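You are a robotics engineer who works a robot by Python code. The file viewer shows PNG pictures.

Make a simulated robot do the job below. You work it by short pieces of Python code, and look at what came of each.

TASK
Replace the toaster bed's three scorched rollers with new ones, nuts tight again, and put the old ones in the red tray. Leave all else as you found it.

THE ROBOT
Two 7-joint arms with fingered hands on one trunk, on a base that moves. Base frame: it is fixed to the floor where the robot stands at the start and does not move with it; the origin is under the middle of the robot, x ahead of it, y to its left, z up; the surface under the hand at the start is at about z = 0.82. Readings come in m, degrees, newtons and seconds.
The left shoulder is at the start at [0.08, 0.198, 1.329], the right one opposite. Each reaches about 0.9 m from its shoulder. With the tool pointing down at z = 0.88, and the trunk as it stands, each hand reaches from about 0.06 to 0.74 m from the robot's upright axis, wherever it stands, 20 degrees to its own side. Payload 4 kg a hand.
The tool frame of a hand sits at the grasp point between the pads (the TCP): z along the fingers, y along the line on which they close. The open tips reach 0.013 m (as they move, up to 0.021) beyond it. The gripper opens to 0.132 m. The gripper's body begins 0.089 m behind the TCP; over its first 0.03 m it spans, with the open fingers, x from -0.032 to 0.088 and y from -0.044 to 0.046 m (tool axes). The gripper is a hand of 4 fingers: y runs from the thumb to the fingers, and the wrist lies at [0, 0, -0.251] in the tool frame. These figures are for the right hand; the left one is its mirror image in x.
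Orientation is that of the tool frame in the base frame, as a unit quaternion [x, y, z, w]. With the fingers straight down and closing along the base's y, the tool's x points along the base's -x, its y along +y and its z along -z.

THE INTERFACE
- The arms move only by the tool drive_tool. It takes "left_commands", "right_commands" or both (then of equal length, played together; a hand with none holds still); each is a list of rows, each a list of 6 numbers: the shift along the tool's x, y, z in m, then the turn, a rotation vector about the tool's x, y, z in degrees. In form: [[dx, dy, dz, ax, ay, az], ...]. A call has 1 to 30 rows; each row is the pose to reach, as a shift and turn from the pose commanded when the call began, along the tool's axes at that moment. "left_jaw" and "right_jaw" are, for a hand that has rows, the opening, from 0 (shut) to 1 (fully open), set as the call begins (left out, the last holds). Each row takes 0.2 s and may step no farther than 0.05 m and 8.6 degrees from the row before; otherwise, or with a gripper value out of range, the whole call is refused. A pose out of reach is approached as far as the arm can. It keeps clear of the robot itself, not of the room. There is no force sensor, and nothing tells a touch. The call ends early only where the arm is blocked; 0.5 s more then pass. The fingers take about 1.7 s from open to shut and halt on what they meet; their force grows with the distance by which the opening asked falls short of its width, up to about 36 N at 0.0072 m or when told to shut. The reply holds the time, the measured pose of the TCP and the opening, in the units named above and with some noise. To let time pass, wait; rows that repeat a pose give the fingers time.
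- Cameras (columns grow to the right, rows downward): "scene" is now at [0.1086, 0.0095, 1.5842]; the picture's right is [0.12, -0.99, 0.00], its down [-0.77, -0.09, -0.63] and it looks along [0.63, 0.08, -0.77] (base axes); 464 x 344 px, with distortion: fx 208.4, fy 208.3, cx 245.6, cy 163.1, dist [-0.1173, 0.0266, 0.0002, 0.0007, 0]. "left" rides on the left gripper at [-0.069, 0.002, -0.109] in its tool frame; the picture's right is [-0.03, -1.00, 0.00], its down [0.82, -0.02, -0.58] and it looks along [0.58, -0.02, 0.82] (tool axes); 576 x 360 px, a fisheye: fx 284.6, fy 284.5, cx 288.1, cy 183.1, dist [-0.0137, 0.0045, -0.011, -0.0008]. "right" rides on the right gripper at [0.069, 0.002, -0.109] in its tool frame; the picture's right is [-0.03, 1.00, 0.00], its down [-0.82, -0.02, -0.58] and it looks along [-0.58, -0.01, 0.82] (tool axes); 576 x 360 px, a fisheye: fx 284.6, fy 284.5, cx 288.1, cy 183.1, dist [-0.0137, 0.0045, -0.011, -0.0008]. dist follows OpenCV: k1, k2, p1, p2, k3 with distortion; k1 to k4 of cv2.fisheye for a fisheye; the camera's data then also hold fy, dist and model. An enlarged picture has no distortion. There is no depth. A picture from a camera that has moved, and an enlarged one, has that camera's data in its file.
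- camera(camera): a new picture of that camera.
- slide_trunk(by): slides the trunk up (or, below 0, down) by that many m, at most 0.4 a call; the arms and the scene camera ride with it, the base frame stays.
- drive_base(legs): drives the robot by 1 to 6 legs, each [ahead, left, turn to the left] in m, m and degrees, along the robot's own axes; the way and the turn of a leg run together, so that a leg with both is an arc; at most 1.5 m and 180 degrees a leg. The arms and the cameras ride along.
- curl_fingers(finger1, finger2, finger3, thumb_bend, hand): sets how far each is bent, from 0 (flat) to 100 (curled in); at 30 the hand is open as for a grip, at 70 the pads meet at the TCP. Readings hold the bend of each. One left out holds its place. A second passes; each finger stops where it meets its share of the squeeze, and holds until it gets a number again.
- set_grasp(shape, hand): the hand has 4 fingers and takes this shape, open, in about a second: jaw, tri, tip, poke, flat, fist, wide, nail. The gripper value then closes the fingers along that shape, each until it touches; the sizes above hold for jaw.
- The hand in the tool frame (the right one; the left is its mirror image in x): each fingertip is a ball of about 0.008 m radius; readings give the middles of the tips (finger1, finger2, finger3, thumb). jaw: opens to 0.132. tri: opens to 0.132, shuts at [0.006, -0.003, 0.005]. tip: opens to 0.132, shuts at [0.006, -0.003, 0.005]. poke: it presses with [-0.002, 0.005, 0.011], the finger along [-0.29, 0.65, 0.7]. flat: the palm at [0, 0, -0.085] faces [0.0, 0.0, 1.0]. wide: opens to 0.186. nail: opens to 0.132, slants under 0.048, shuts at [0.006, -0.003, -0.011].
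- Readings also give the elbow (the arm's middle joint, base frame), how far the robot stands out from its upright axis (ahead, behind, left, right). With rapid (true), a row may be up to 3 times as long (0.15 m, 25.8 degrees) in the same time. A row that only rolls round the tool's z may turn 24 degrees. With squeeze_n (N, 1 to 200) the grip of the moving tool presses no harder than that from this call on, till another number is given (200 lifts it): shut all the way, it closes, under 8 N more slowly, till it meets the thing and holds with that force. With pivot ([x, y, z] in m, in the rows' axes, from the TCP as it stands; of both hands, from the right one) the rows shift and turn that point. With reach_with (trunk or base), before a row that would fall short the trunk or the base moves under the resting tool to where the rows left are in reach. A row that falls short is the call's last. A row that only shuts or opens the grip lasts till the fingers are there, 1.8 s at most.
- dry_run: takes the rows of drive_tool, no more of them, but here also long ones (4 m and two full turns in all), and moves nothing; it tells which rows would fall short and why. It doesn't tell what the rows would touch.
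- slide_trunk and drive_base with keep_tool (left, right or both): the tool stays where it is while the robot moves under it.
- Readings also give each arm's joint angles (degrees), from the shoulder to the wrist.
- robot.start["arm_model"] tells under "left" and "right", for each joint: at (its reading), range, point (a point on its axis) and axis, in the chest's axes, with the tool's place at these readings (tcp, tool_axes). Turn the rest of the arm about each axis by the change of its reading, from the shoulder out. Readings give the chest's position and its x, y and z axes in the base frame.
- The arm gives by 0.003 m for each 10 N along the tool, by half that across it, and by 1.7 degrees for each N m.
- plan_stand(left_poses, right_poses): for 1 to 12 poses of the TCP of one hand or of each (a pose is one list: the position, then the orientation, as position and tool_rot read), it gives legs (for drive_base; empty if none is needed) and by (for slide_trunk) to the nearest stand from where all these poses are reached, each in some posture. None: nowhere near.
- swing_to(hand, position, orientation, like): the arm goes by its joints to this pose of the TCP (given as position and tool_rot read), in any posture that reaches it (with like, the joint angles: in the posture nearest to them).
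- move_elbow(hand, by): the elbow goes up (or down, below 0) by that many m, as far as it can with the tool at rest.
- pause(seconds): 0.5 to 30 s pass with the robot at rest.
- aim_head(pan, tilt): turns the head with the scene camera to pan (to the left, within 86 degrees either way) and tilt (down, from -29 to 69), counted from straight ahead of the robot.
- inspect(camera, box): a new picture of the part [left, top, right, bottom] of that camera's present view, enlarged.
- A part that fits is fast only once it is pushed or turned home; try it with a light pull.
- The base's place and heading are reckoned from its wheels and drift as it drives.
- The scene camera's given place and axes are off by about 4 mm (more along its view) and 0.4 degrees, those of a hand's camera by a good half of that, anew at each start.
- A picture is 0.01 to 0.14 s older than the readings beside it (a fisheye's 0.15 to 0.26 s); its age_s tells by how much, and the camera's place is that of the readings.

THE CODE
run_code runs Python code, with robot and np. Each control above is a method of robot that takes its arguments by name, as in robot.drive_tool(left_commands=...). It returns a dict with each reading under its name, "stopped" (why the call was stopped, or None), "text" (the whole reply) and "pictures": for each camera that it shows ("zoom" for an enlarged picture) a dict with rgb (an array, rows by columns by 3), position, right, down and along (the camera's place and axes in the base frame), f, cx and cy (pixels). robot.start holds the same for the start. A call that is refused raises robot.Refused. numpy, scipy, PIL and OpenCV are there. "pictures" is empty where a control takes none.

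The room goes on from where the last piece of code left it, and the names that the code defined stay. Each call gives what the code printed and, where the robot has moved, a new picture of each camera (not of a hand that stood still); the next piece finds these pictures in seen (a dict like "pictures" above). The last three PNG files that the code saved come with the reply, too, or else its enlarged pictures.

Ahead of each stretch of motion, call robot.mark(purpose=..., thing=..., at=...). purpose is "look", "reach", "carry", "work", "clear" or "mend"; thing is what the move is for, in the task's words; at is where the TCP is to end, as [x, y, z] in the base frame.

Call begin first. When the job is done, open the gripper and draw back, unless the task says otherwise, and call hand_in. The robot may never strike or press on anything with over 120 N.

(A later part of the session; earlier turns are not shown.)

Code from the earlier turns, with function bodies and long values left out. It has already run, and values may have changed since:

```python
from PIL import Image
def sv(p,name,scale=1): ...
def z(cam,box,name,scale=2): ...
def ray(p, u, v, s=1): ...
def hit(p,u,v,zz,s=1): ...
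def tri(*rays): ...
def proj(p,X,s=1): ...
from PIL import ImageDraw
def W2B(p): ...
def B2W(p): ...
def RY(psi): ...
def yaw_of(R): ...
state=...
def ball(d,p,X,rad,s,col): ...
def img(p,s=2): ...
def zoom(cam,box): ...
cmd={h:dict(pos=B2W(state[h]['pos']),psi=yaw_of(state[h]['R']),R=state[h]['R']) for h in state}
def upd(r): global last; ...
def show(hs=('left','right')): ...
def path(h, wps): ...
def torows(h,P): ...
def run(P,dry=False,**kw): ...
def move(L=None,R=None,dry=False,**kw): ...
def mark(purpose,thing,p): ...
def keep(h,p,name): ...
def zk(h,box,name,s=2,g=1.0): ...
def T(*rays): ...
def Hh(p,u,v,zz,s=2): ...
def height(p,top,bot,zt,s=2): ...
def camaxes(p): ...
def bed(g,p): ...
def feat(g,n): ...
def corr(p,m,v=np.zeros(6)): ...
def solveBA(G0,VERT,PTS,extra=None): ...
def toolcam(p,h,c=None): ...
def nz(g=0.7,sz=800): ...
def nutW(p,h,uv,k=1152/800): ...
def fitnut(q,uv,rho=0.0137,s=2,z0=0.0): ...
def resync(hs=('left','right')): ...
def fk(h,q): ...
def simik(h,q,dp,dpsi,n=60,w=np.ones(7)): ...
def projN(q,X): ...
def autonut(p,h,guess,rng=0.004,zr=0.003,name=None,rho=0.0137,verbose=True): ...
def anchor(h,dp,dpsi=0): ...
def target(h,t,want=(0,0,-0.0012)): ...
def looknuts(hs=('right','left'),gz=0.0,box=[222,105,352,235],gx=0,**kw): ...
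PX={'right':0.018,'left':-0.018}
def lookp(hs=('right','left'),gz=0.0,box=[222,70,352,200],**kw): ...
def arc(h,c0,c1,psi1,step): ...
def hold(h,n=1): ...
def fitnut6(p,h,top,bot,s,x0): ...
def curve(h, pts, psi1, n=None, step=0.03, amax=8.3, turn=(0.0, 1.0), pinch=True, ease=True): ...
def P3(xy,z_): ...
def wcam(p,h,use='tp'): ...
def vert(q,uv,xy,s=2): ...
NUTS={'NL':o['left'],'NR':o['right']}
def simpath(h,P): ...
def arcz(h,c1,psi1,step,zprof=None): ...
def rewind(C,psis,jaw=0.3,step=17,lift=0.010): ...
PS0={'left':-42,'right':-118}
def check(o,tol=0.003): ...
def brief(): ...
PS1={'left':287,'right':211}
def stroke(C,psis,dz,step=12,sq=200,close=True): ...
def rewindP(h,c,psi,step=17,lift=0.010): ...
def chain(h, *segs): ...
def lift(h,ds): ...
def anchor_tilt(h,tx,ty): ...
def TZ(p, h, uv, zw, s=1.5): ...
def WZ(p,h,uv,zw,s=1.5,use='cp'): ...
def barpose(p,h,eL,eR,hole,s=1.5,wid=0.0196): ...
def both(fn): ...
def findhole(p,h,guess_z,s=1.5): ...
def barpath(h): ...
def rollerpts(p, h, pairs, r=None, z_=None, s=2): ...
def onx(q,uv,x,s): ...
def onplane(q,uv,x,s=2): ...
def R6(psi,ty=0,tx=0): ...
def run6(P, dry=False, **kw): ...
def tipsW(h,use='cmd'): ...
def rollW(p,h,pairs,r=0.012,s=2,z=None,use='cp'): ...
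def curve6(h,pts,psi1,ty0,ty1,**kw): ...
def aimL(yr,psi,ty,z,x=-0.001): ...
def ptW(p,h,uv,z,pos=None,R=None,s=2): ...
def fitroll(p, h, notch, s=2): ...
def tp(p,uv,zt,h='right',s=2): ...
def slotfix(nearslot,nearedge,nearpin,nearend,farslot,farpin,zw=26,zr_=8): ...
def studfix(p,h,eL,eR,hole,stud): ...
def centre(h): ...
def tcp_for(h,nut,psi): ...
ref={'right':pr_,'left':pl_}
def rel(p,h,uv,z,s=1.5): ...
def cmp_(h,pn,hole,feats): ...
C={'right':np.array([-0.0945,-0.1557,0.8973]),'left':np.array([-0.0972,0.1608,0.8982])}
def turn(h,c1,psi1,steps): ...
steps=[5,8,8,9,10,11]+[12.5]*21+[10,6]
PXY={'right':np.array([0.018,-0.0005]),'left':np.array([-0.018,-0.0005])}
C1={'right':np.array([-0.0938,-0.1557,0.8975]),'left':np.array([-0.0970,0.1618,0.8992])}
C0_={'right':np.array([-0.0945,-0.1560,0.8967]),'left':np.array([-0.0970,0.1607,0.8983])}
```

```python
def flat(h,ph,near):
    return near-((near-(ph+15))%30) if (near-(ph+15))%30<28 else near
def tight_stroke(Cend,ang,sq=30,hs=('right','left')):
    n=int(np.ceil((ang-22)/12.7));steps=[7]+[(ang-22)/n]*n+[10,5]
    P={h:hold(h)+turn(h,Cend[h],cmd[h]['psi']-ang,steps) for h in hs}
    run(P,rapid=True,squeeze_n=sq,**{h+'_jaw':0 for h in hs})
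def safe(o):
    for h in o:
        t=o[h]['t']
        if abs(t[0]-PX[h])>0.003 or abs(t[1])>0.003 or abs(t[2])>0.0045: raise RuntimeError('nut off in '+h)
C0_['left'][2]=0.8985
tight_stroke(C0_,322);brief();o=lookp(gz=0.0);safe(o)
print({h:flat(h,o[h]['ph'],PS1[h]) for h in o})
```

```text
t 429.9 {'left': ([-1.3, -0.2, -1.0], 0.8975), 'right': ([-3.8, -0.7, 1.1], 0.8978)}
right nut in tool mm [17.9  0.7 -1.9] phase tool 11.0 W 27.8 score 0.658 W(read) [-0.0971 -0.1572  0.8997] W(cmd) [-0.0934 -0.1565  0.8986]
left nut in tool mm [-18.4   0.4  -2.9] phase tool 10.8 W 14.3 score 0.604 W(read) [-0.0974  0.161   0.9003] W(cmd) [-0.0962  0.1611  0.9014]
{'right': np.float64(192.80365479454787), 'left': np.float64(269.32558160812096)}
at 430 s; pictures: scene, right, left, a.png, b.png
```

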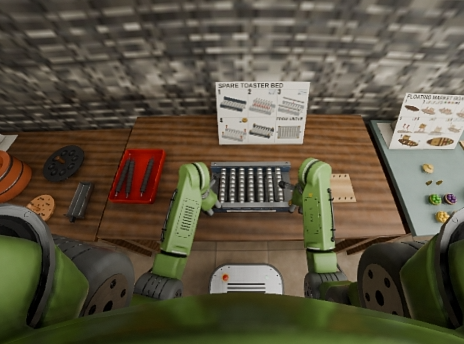

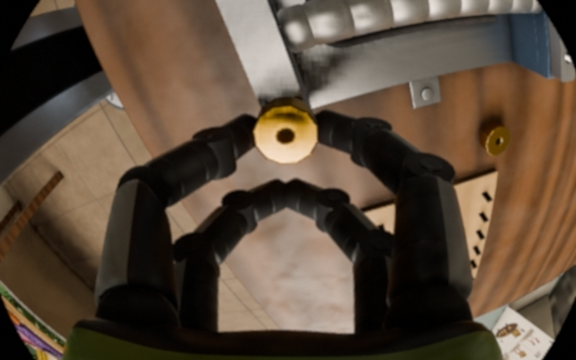

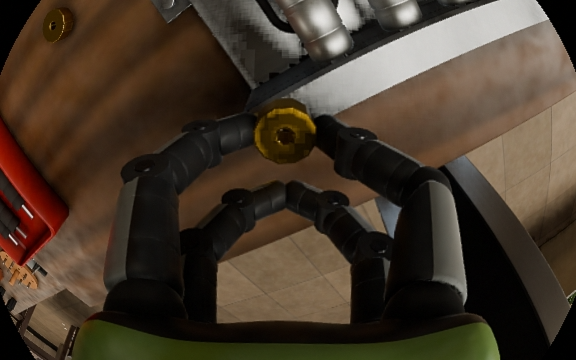

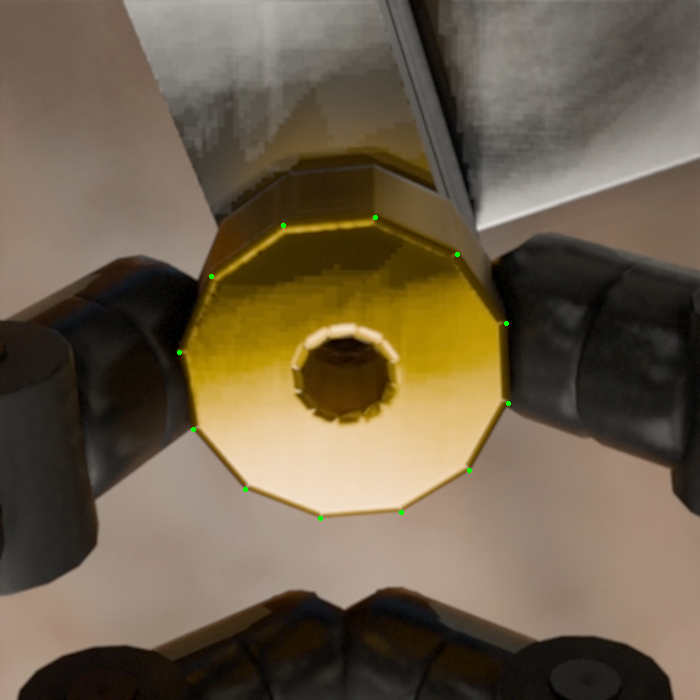

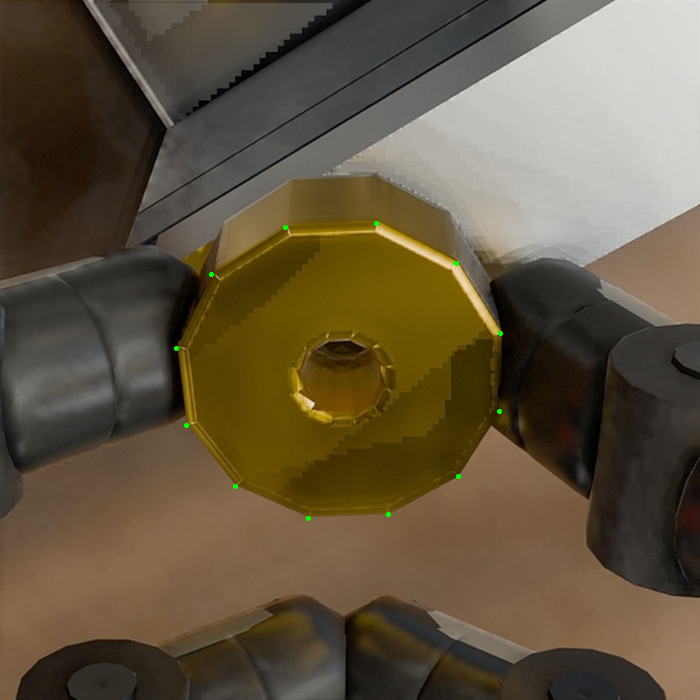

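```python
mark('work','near nuts',C1['right'])
rewind(C1,{'right':211,'left':287})
o=lookp();brief()
for h in o: print(h,np.round(o[h]['t'],4),o[h]['ph'],np.round(o[h]['Wc'],4),np.round(o[h]['Wr'],4))
```

```text
right nut in tool mm [18.  -1.  -0.5] phase tool 3.8 W 27.1 score 0.637 W(read) [-0.0958 -0.1565  0.8981] W(cmd) [-0.094  -0.1553  0.898 ]
left nut in tool mm [-19.1   0.7  -1. ] phase tool 2.9 W 14.0 score 0.552 W(read) [-0.0961  0.16    0.8979] W(cmd) [-0.0955  0.1611  0.9002]
t 435.4 {'left': ([-0.5, -1.1, -2.4], 0.8968), 'right': ([-1.8, -1.2, 0.2], 0.8977)}
right [ 0.018  -0.001  -0.0005] 27.102875997543666 [-0.094  -0.1553  0.898 ] [-0.0958 -0.1565  0.8981]
left [-0.0191  0.0007 -0.001 ] 14.008437088372801 [-0.0955  0.1611  0.9002] [-0.0961  0.16    0.8979]
at 435 s; pictures: scene, right, left, a.png, b.png
```

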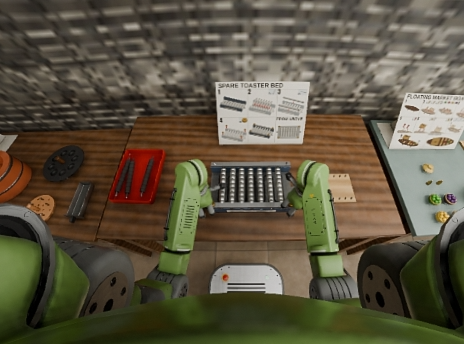

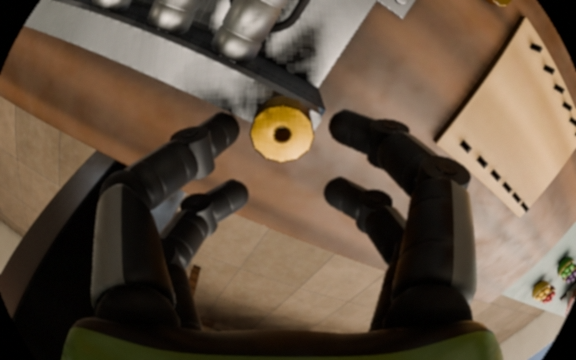

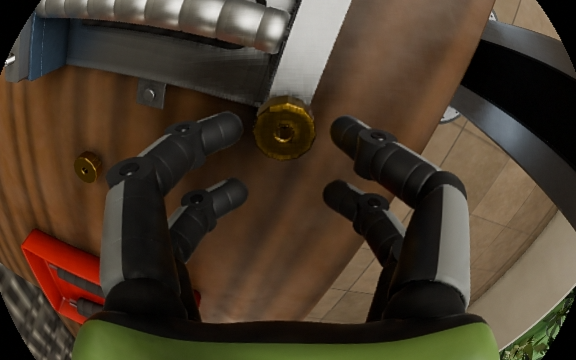

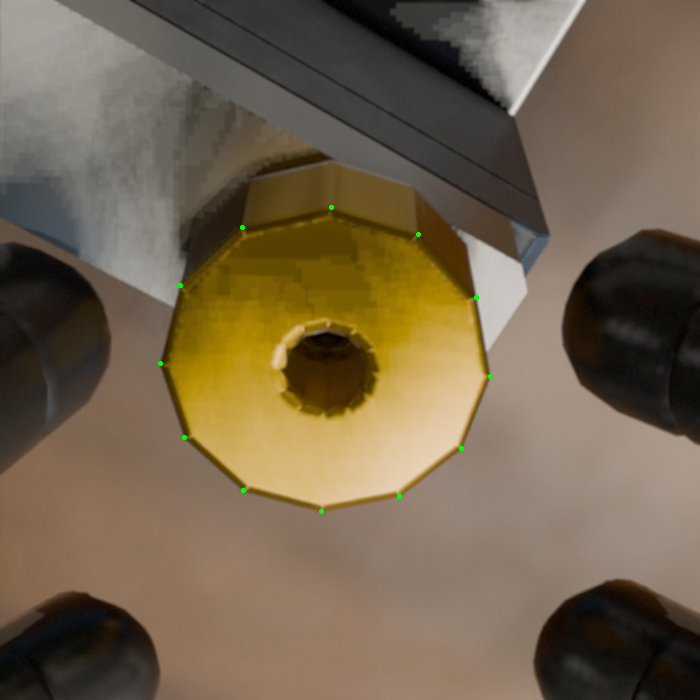

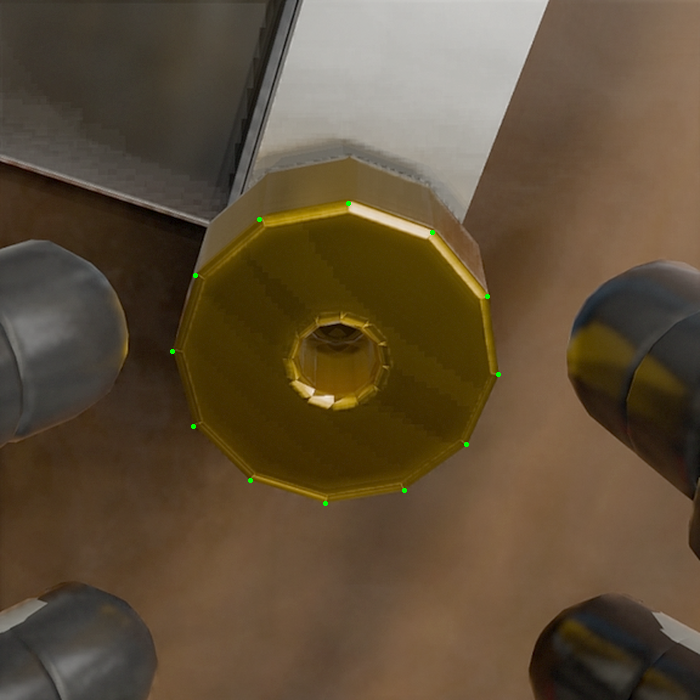

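```python
safe(o)
tight_stroke(C0_,322)
o=lookp();brief()
print({h:(state[h]['w'],round(yaw_of(state[h]['R']),1),cmd[h]['psi']) for h in cmd})
```

```text
right nut in tool mm [17.6 -0.2  0.3] phase tool 13.6 W 25.1 score 0.647 W(read) [-0.0964 -0.1571  0.8971] W(cmd) [-0.0944 -0.1565  0.8964]
left nut in tool mm [-17.8   0.2  -1.6] phase tool 17.8 W 6.9 score 0.571 W(read) [-0.0962  0.1595  0.8979] W(cmd) [-0.0967  0.1614  0.9001]
t 442.0 {'left': ([0.6, -1.8, -2.2], 0.8963), 'right': ([-2.1, -0.6, 0.6], 0.8973)}
{'left': (0.0147, np.float64(-35.3), np.float64(-35.0)), 'right': (0.0144, np.float64(-111.3), np.float64(-111.0))}
at 442 s; pictures: scene, right, left, a.png, b.png
```

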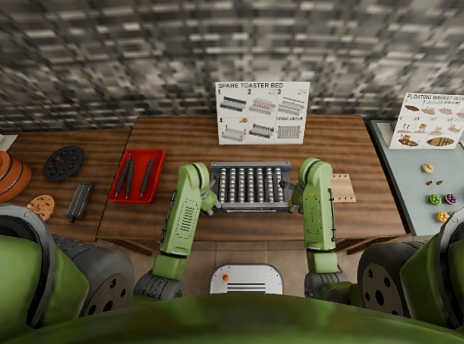

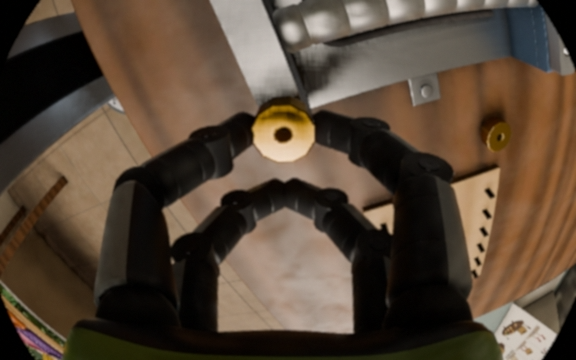

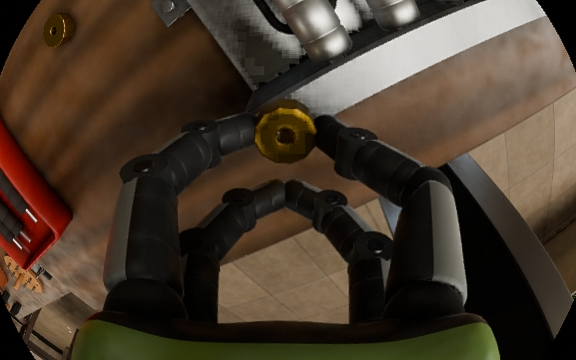

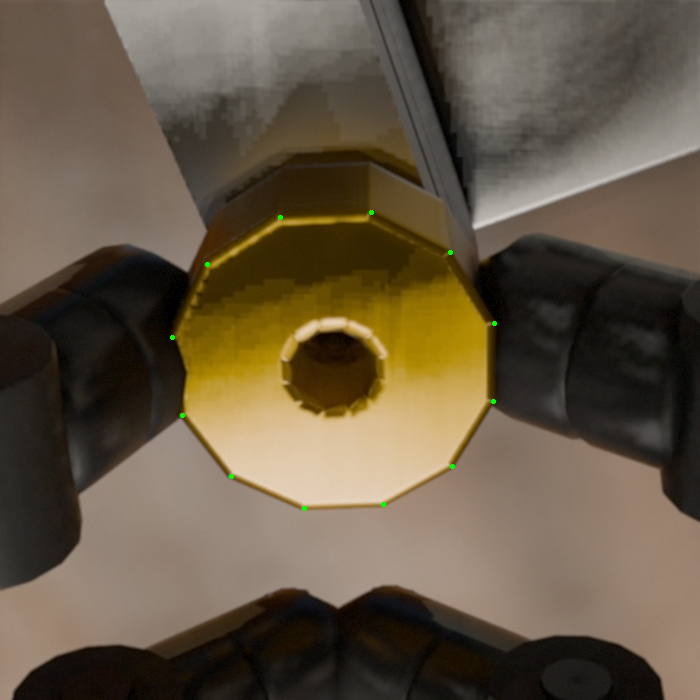

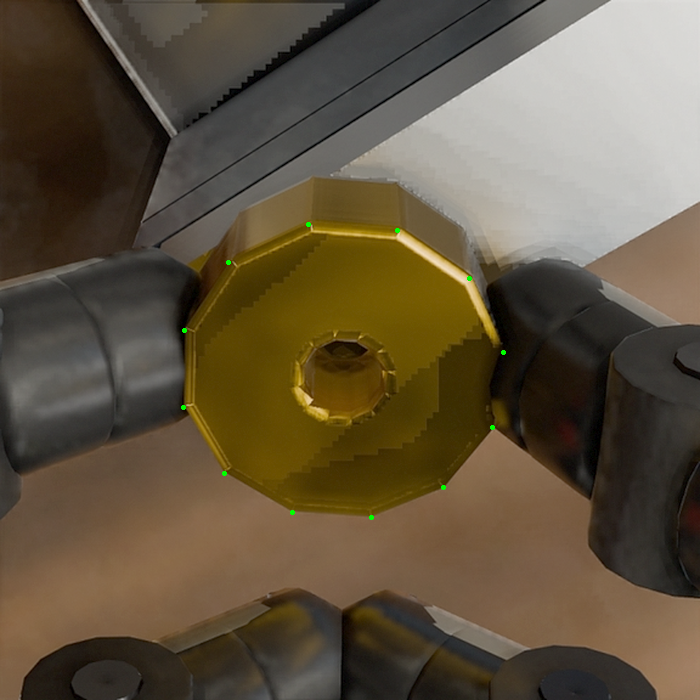

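```python
def tight_stroke2(Cend,ends,sq=30):
    ang={h:cmd[h]['psi']-ends[h] for h in ends};A=max(ang.values())
    n=int(np.ceil((A-22)/12.7));steps=[7]+[(A-22)/n]*n+[10,5]
    P={h:hold(h)+turn(h,Cend[h],ends[h],steps) for h in ends}
    run(P,rapid=True,squeeze_n=sq,**{h+'_jaw':0 for h in ends})
rewind(C1,{'right':211,'left':287})
o=lookp();brief()
```

```text
right nut in tool mm [17.6 -2.1  1.8] phase tool 5.2 W 25.9 score 0.650 W(read) [-0.096  -0.1559  0.8977] W(cmd) [-0.095  -0.1546  0.8957]
left nut in tool mm [-17.9  -0.5   0.3] phase tool 10.4 W 7.1 score 0.576 W(read) [-0.096   0.1604  0.8983] W(cmd) [-0.097   0.1619  0.8989]
t 447.3 {'left': ([0.8, -1.6, -0.6], 0.8986), 'right': ([-0.9, -1.4, 2.1], 0.8996)}
at 447 s; pictures: scene, right, left, a.png, b.png
```

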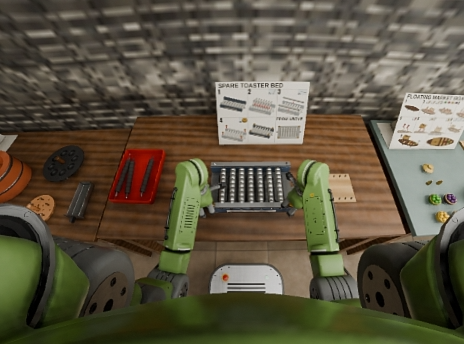

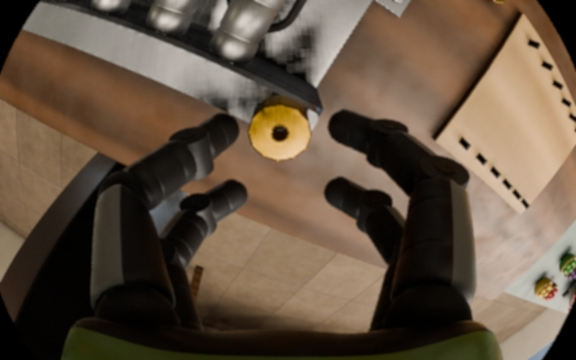

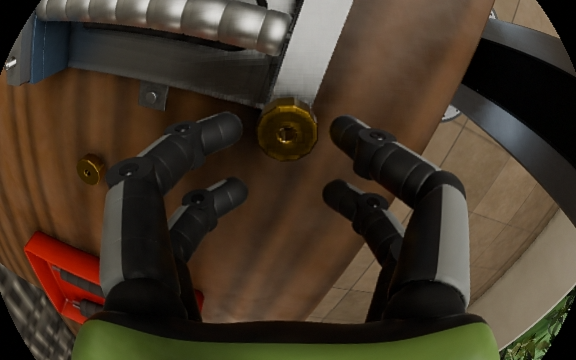

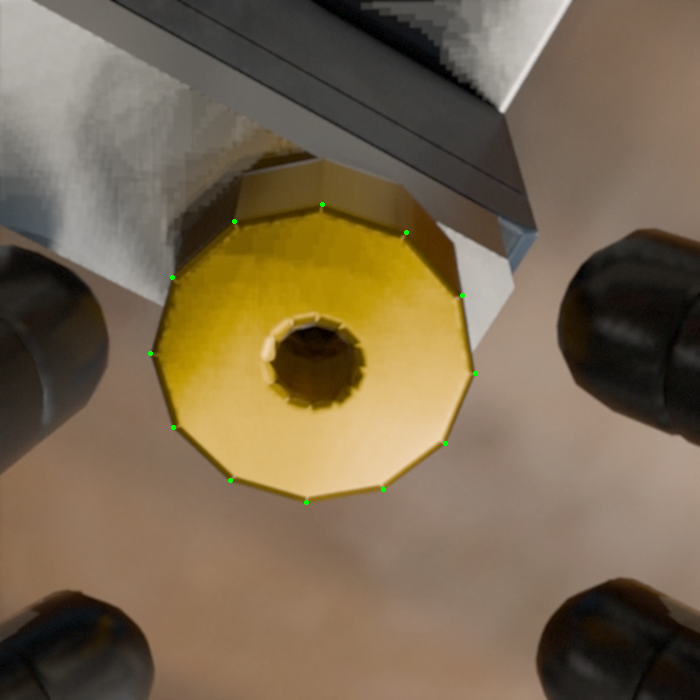

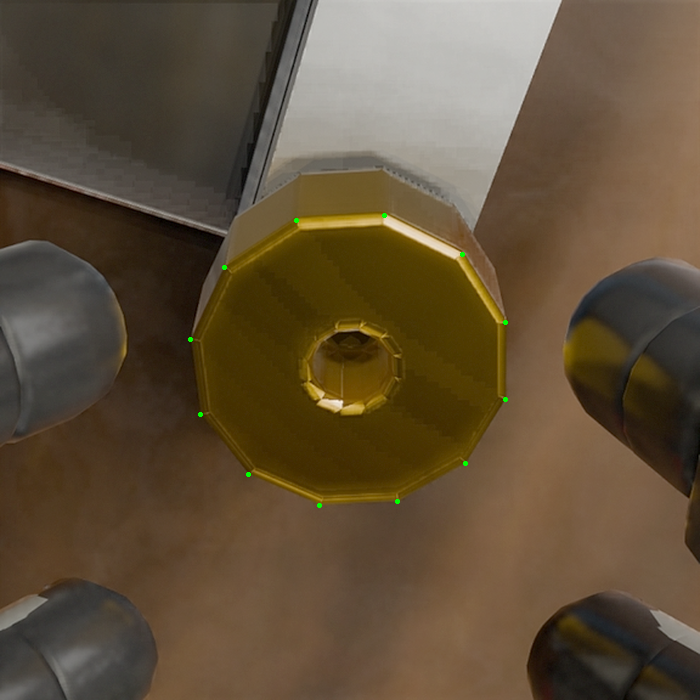

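```python
for k,v in NUTS.items():
    print(k,type(v), (list(v.keys()) if isinstance(v,dict) else len(v)))
    if isinstance(v,dict):
        for kk,vv in v.items():
            if kk!='p': print('   ',kk,str(vv)[:100])
            else: print('   p',vv['hand'],yaw_of(vv['tR']),B2W(vv['tp']))
for h in ref: print(h,yaw_of(ref[h]['tR']),B2W(ref[h]['tp']))
oprev=o
a=img(ref['right'],1.5);b=img(ref['left'],1.5)
a.point(lambda v:int(255*(v/255)**0.7)).save('a.png');b.point(lambda v:int(255*(v/255)**0.7)).save('b.png')
```

```text
NL <class 'dict'> ['t', 'ph', 'Wc', 'Wr', 'pht', 'p']
    t [-0.0175 -0.0013 -0.0012]
    ph 1.8574275995021274
    Wc [-0.0799  0.2714  0.8337]
    Wr [-0.0783  0.27    0.8362]
    pht 15.24961817765325
   p left -162.89295422284462 [-0.0611  0.2739  0.8351]
NR <class 'dict'> ['t', 'ph', 'Wc', 'Wr', 'pht', 'p']
    t [ 0.0179 -0.0026 -0.0012]
    ph 19.235276913150642
    Wc [-0.0574 -0.2449  0.8344]
    Wr [-0.0582 -0.2435  0.8362]
    pht 10.762731068792935
   p right 89.99800798194362 [-0.0608 -0.2257  0.835 ]
FR <class 'dict'> ['t', 'ph', 'Wc', 'Wr', 'pht', 'p']
    t [ 0.0137  0.0008 -0.0012]
    ph 0.5121513006158693
    Wc [ 0.0592 -0.2407  0.835 ]
    Wr [ 0.06   -0.2391  0.8367]
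    pht 29.736458459088563
   p right 90.24860975970444 [ 0.0607 -0.2254  0.8355]
FL <class 'dict'> ['t', 'ph', 'Wc', 'Wr', 'pht', 'p']
    t [-0.0187  0.0003 -0.0006]
    ph 20.886175230576043
    Wc [0.0592 0.27   0.8344]
    Wr [0.0565 0.2711 0.8339]
    pht 19.23270519091297
   p left 160.118880421489 [0.0741 0.265  0.8333]
right -149.06020637426707 [-0.1116 -0.1667  0.9313]
left -72.79191442491093 [-0.1007  0.1732  0.9307]
at 447 s; pictures: a.png, b.png
```

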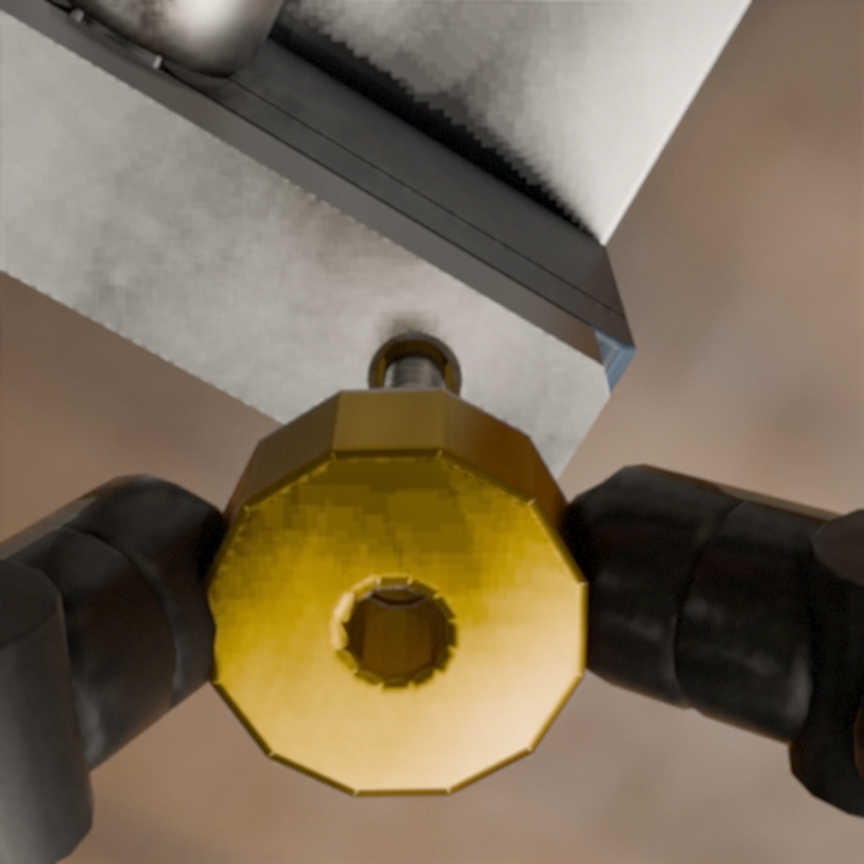

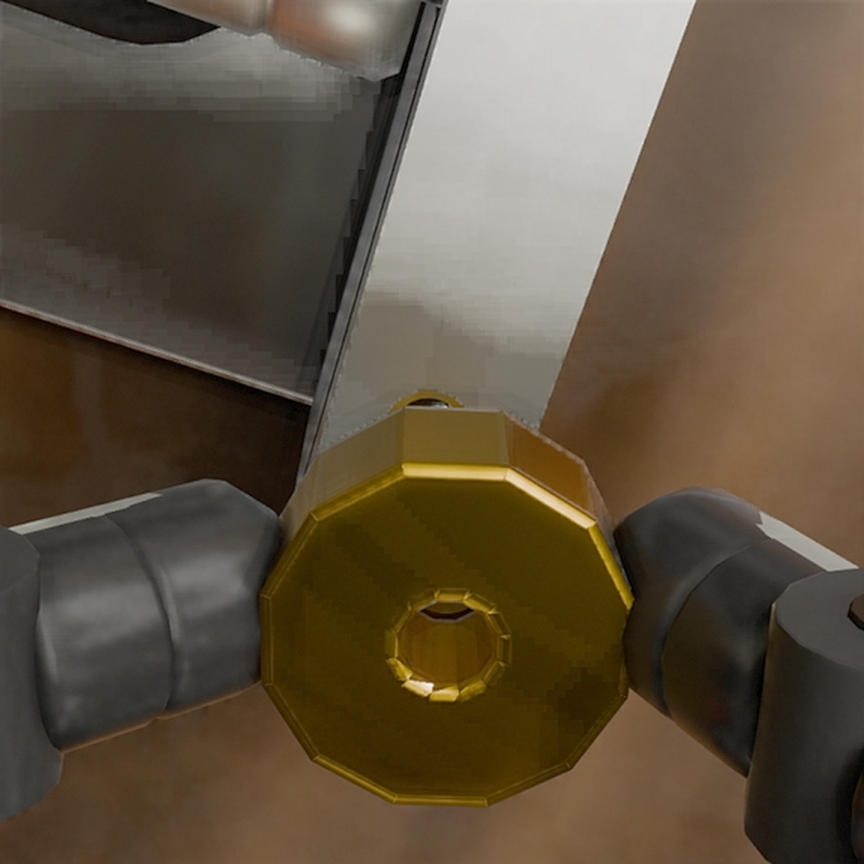

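```python
def holepic(o,name='c.png',w=70,S=6):
    ims=[]
    for h in o:
        p=o[h]['p'];q=toolcam(p,h);t=o[h]['t'];u,v=projN(q,t[None])[0]
        im=Image.fromarray(np.asarray(p['rgb']).astype(np.uint8))
        x0,y0=int(round(u-w)),int(round(v-w))
        c=im.crop((x0,y0,x0+2*w,y0+2*w)).resize((2*w*S//2*1,2*w*S//2*1),Image.LANCZOS).point(lambda v:int(255*(v/255)**0.5))
        d=ImageDraw.Draw(c);k=S/2
        for dep,col in ((0.0073,(0,255,0)),(0.0093,(255,0,0))):
            a=np.linspace(np.pi*0.6,np.pi*1.4,9)*(1)+(0 if h=='right' else np.pi)
            P=projN(q,t+np.c_[0.003*np.cos(a),0.003*np.sin(a),0*a+dep])
            for uu,vv in P: 
                X,Y=(uu-x0+0.5)*k,(vv-y0+0.5)*k;d.ellipse([X-1,Y-1,X+1,Y+1],fill=col)
        ims.append(c)
    W=Image.new('RGB',(sum(i.width for i in ims),ims[0].height))
    x=0
    for i in ims: W.paste(i,(x,0));x+=i.width
    W.save(name)
holepic(o,w=55,S=10)
```

```text
at 447 s; pictures: c.png
```

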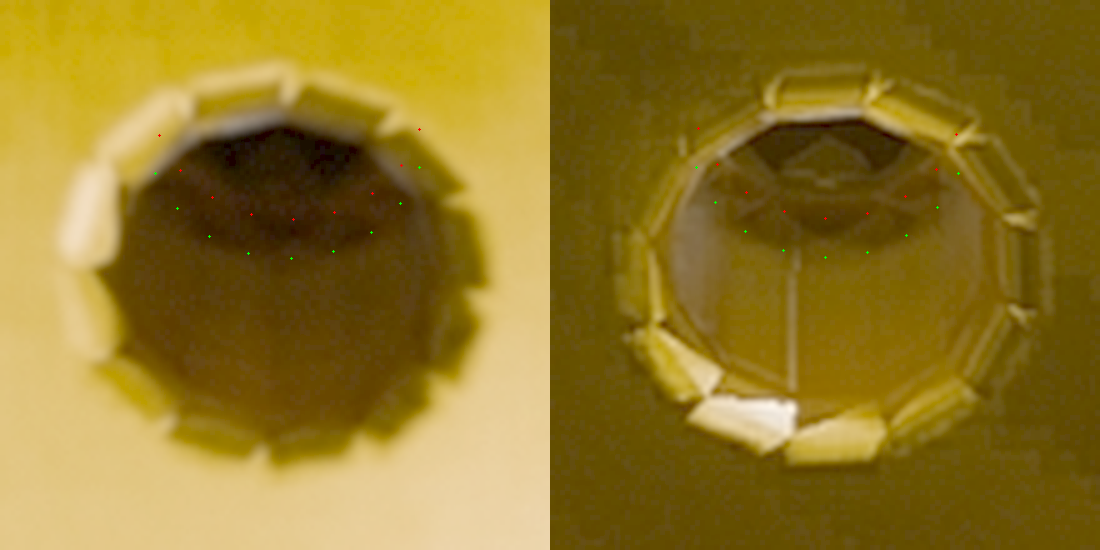

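```python
HIST=[('n3open',o)]
safe(o)
tight_stroke2(C0_,{'right':-118,'left':-27})
o=lookp();brief();HIST.append(('n4',o))
print({h:(state[h]['w'],round(yaw_of(state[h]['R']),1),cmd[h]['psi']) for h in cmd})
holepic(o,w=55,S=10)
```

```text
right nut in tool mm [15.8 -0.8  1.7] phase tool 14.5 W 17.2 score 0.617 W(read) [-0.0961 -0.1586  0.8962] W(cmd) [-0.0958 -0.1578  0.895 ]
left nut in tool mm [-18.   -0.9  -0.1] phase tool 18.3 W 14.8 score 0.522 W(read) [-0.0967  0.159   0.8973] W(cmd) [-0.0971  0.1603  0.8986]
t 454.4 {'left': ([0.5, -1.4, -1.3], 0.8972), 'right': ([-0.4, -0.7, 1.2], 0.8979)}
{'left': (0.0161, np.float64(-26.9), np.float64(-27.0)), 'right': (0.017, np.float64(-118.3), np.float64(-118.0))}
at 454 s; pictures: scene, right, left, a.png, b.png, c.png
```

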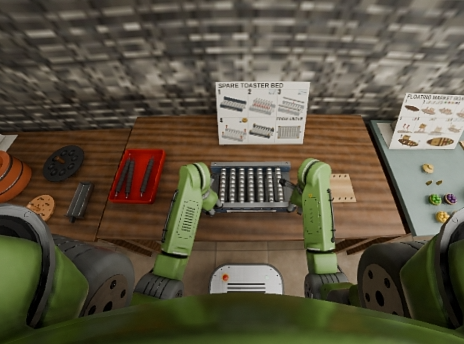

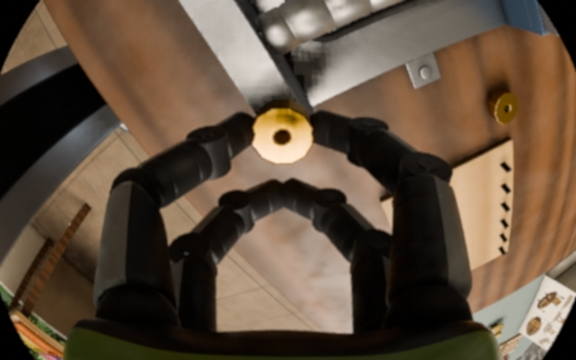

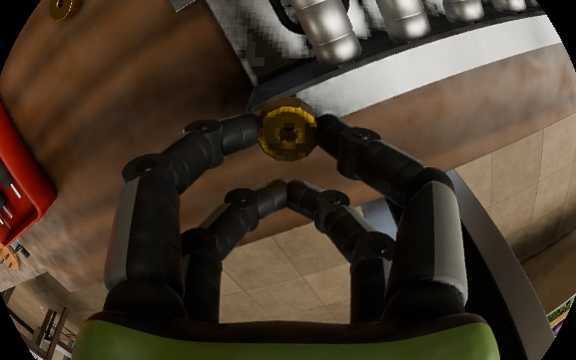

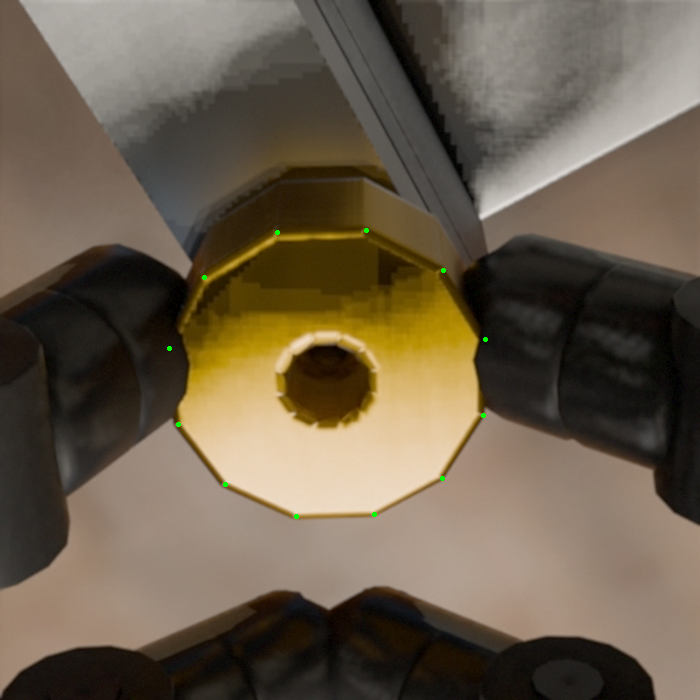

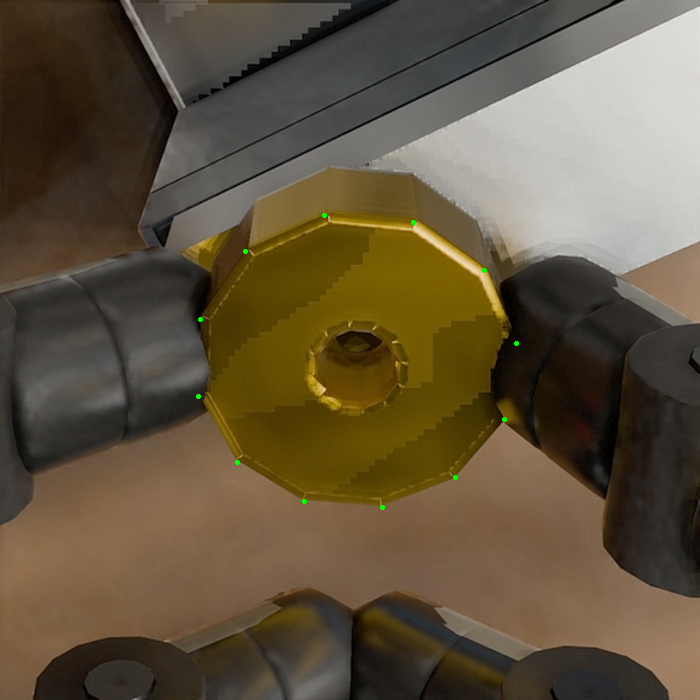

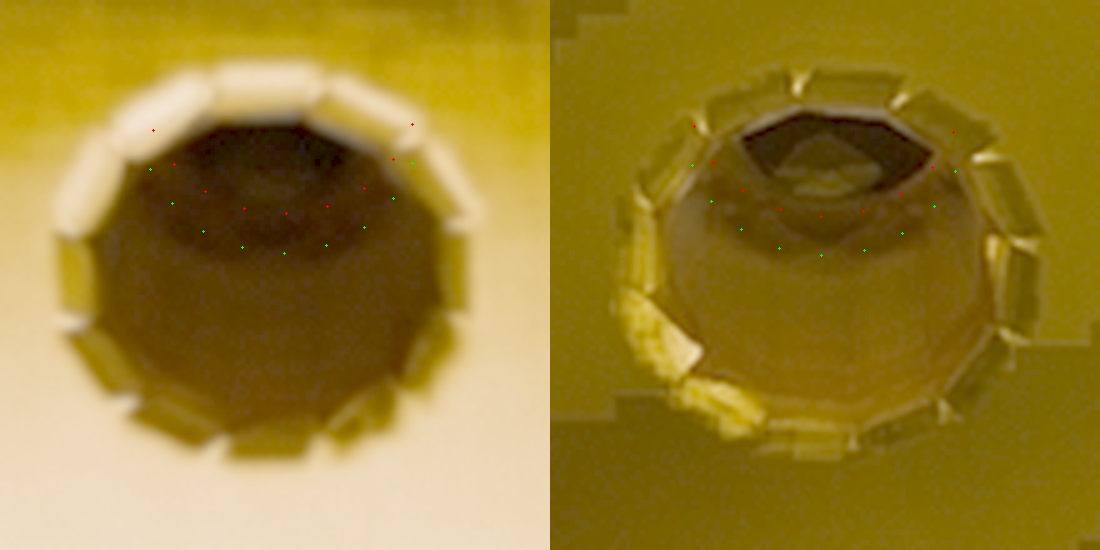

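```python
C1={'right':np.array([-0.0945,-0.1552,0.8967]),'left':np.array([-0.0965,0.1615,0.8988])}
rewind(C1,{'right':211.5,'left':270})
o=lookp();brief();HIST.append(('n4open',o))
holepic(o,w=55,S=10)
```

```text
right nut in tool mm [19.  -0.8  0.2] phase tool 14.5 W 17.0 score 0.635 W(read) [-0.0963 -0.1566  0.898 ] W(cmd) [-0.0938 -0.1544  0.8965]
left nut in tool mm [-18.6  -0.2   0.3] phase tool 15.8 W 14.2 score 0.568 W(read) [-0.0958  0.1608  0.8975] W(cmd) [-0.0962  0.1609  0.8985]
t 460.1 {'left': ([0.5, -0.2, -1.2], 0.8976), 'right': ([-2.5, -2.2, 1.5], 0.8982)}
at 460 s; pictures: scene, right, left, a.png, b.png, c.png
```

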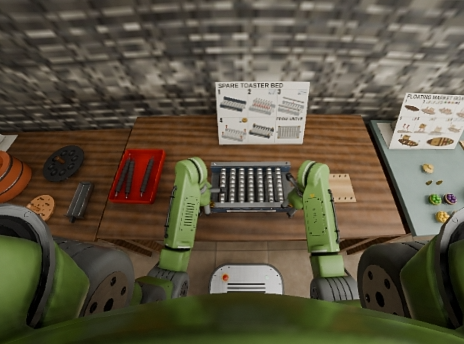

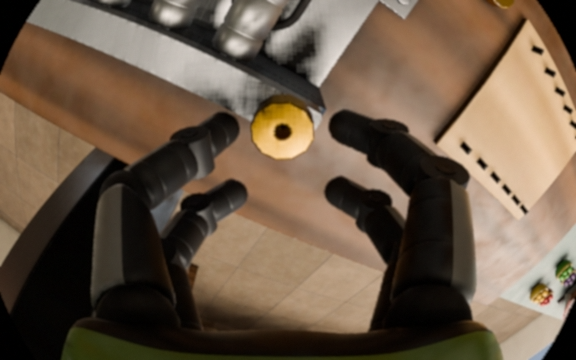

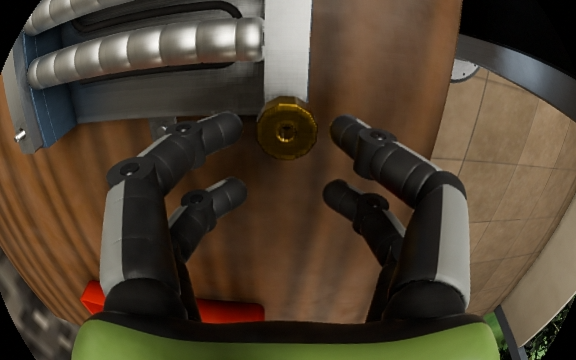

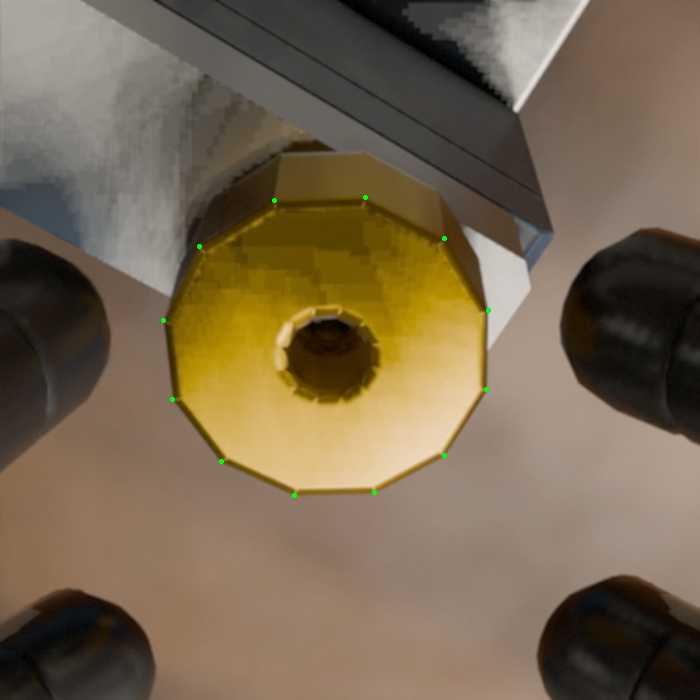

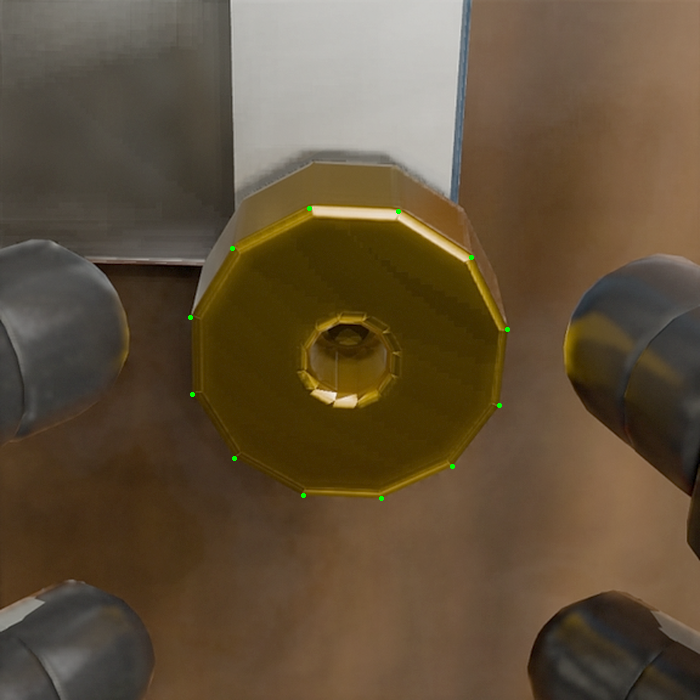

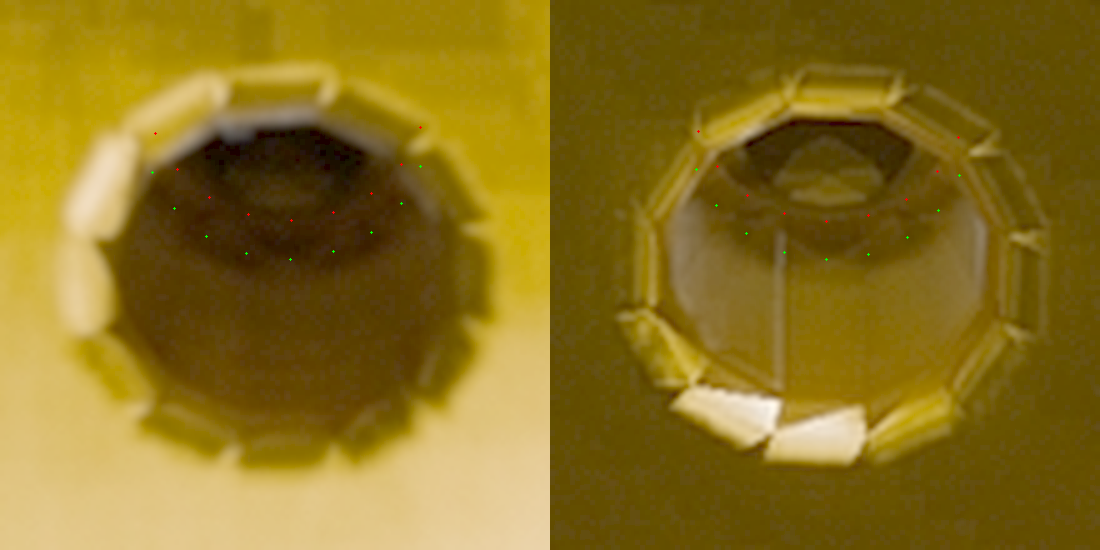

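```python
safe(o)
def Cat(h,psi):
    u=(PS1[h]-psi)/(PS1[h]-PS0[h]);return C1[h]+(C0_[h]-C1[h])*u
C0_={'right':np.array([-0.0950,-0.1565,0.8960]),'left':np.array([-0.097,0.1605,0.8985])}
ends={h:cmd[h]['psi']-217 for h in cmd}
tight_stroke2({h:Cat(h,ends[h]) for h in ends},ends,sq=200)
o=lookp();brief();HIST.append(('n5a',o))
print({h:(state[h]['w'],round(yaw_of(state[h]['R']),1),cmd[h]['psi']) for h in cmd})
holepic(o,w=55,S=10)
```

```text
right nut in tool mm [17.7 -0.4 -0.6] phase tool 10.0 W 14.1 score 0.559 W(read) [-0.096  -0.1564  0.8969] W(cmd) [-0.0945 -0.156   0.8968]
left nut in tool mm [-18.2  -0.2  -0.2] phase tool 10.6 W 11.8 score 0.634 W(read) [-0.0947  0.159   0.897 ] W(cmd) [-0.097   0.1611  0.8988]
t 465.3 {'left': ([2.1, -2.0, -1.7], 0.8969), 'right': ([-1.4, -0.5, -0.0], 0.8962)}
{'left': (0.0159, np.float64(52.4), np.float64(53.0)), 'right': (0.0153, np.float64(-5.9), np.float64(-5.5))}
at 465 s; pictures: scene, right, left, a.png, b.png, c.png
```

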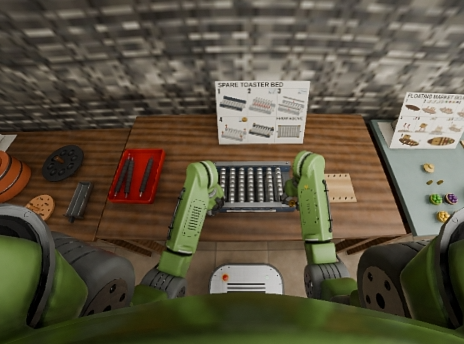

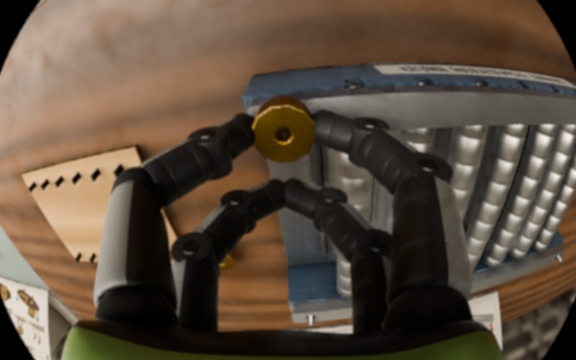

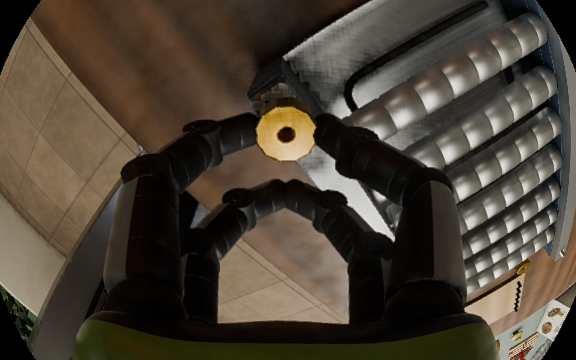

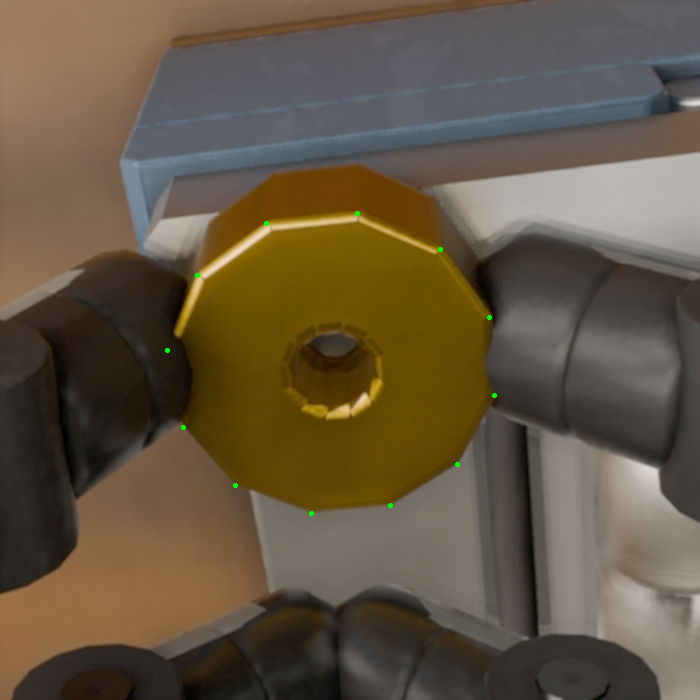

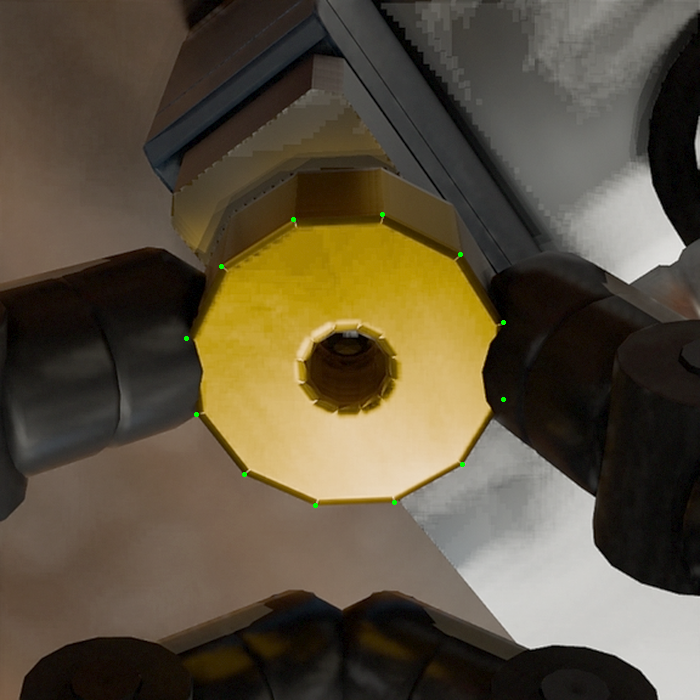

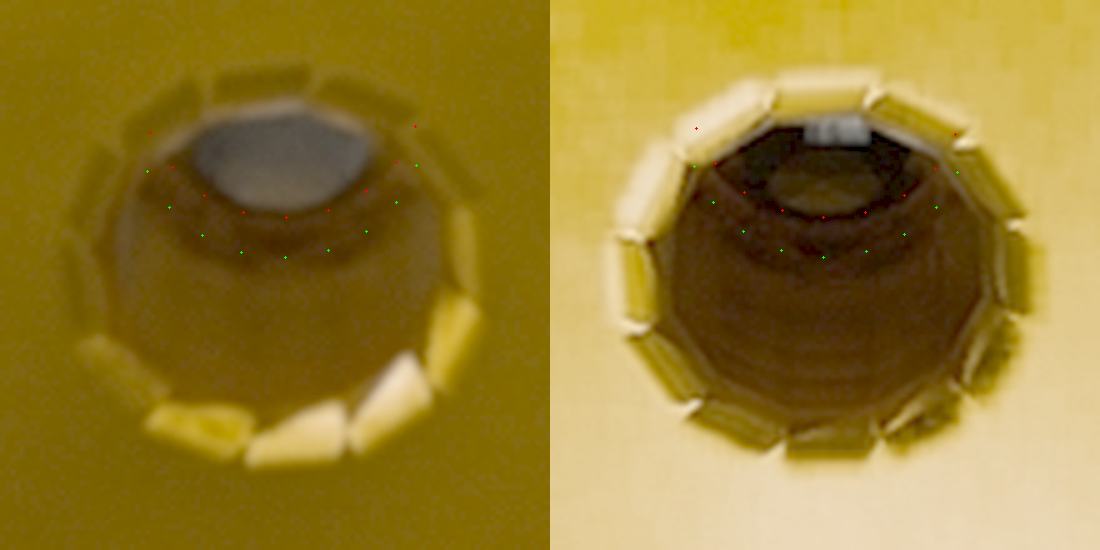

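```python
def nudge(angs,step=9):
    A=max(angs.values());n=max(2,int(np.ceil(A/step)));P={}
    for h,a in angs.items():
        e=cmd[h]['psi']-a;P[h]=turn(h,Cat(h,e),e,[1]*n)
    run(P,rapid=True)
nudge({'right':42,'left':42})
o=lookp();brief();HIST.append(('n5b',o))
print({h:(state[h]['w'],round(yaw_of(state[h]['R']),1),cmd[h]['psi']) for h in cmd})
holepic(o,w=55,S=10)
```

```text
right nut in tool mm [18.1 -0.3 -0.3] phase tool 10.9 W 1.3 score 0.502 W(read) [-0.097  -0.1579  0.897 ] W(cmd) [-0.0948 -0.156   0.8965]
left nut in tool mm [-18.1   0.1  -1. ] phase tool 12.6 W 28.0 score 0.533 W(read) [-0.0961  0.1588  0.8976] W(cmd) [-0.0969  0.1613  0.8995]
t 466.8 {'left': ([0.8, -2.3, -1.9], 0.8966), 'right': ([-2.3, -1.9, 0.6], 0.8967)}
{'left': (0.0159, np.float64(10.6), np.float64(11.0)), 'right': (0.0153, np.float64(-47.8), np.float64(-47.5))}
at 467 s; pictures: scene, right, left, a.png, b.png, c.png
```

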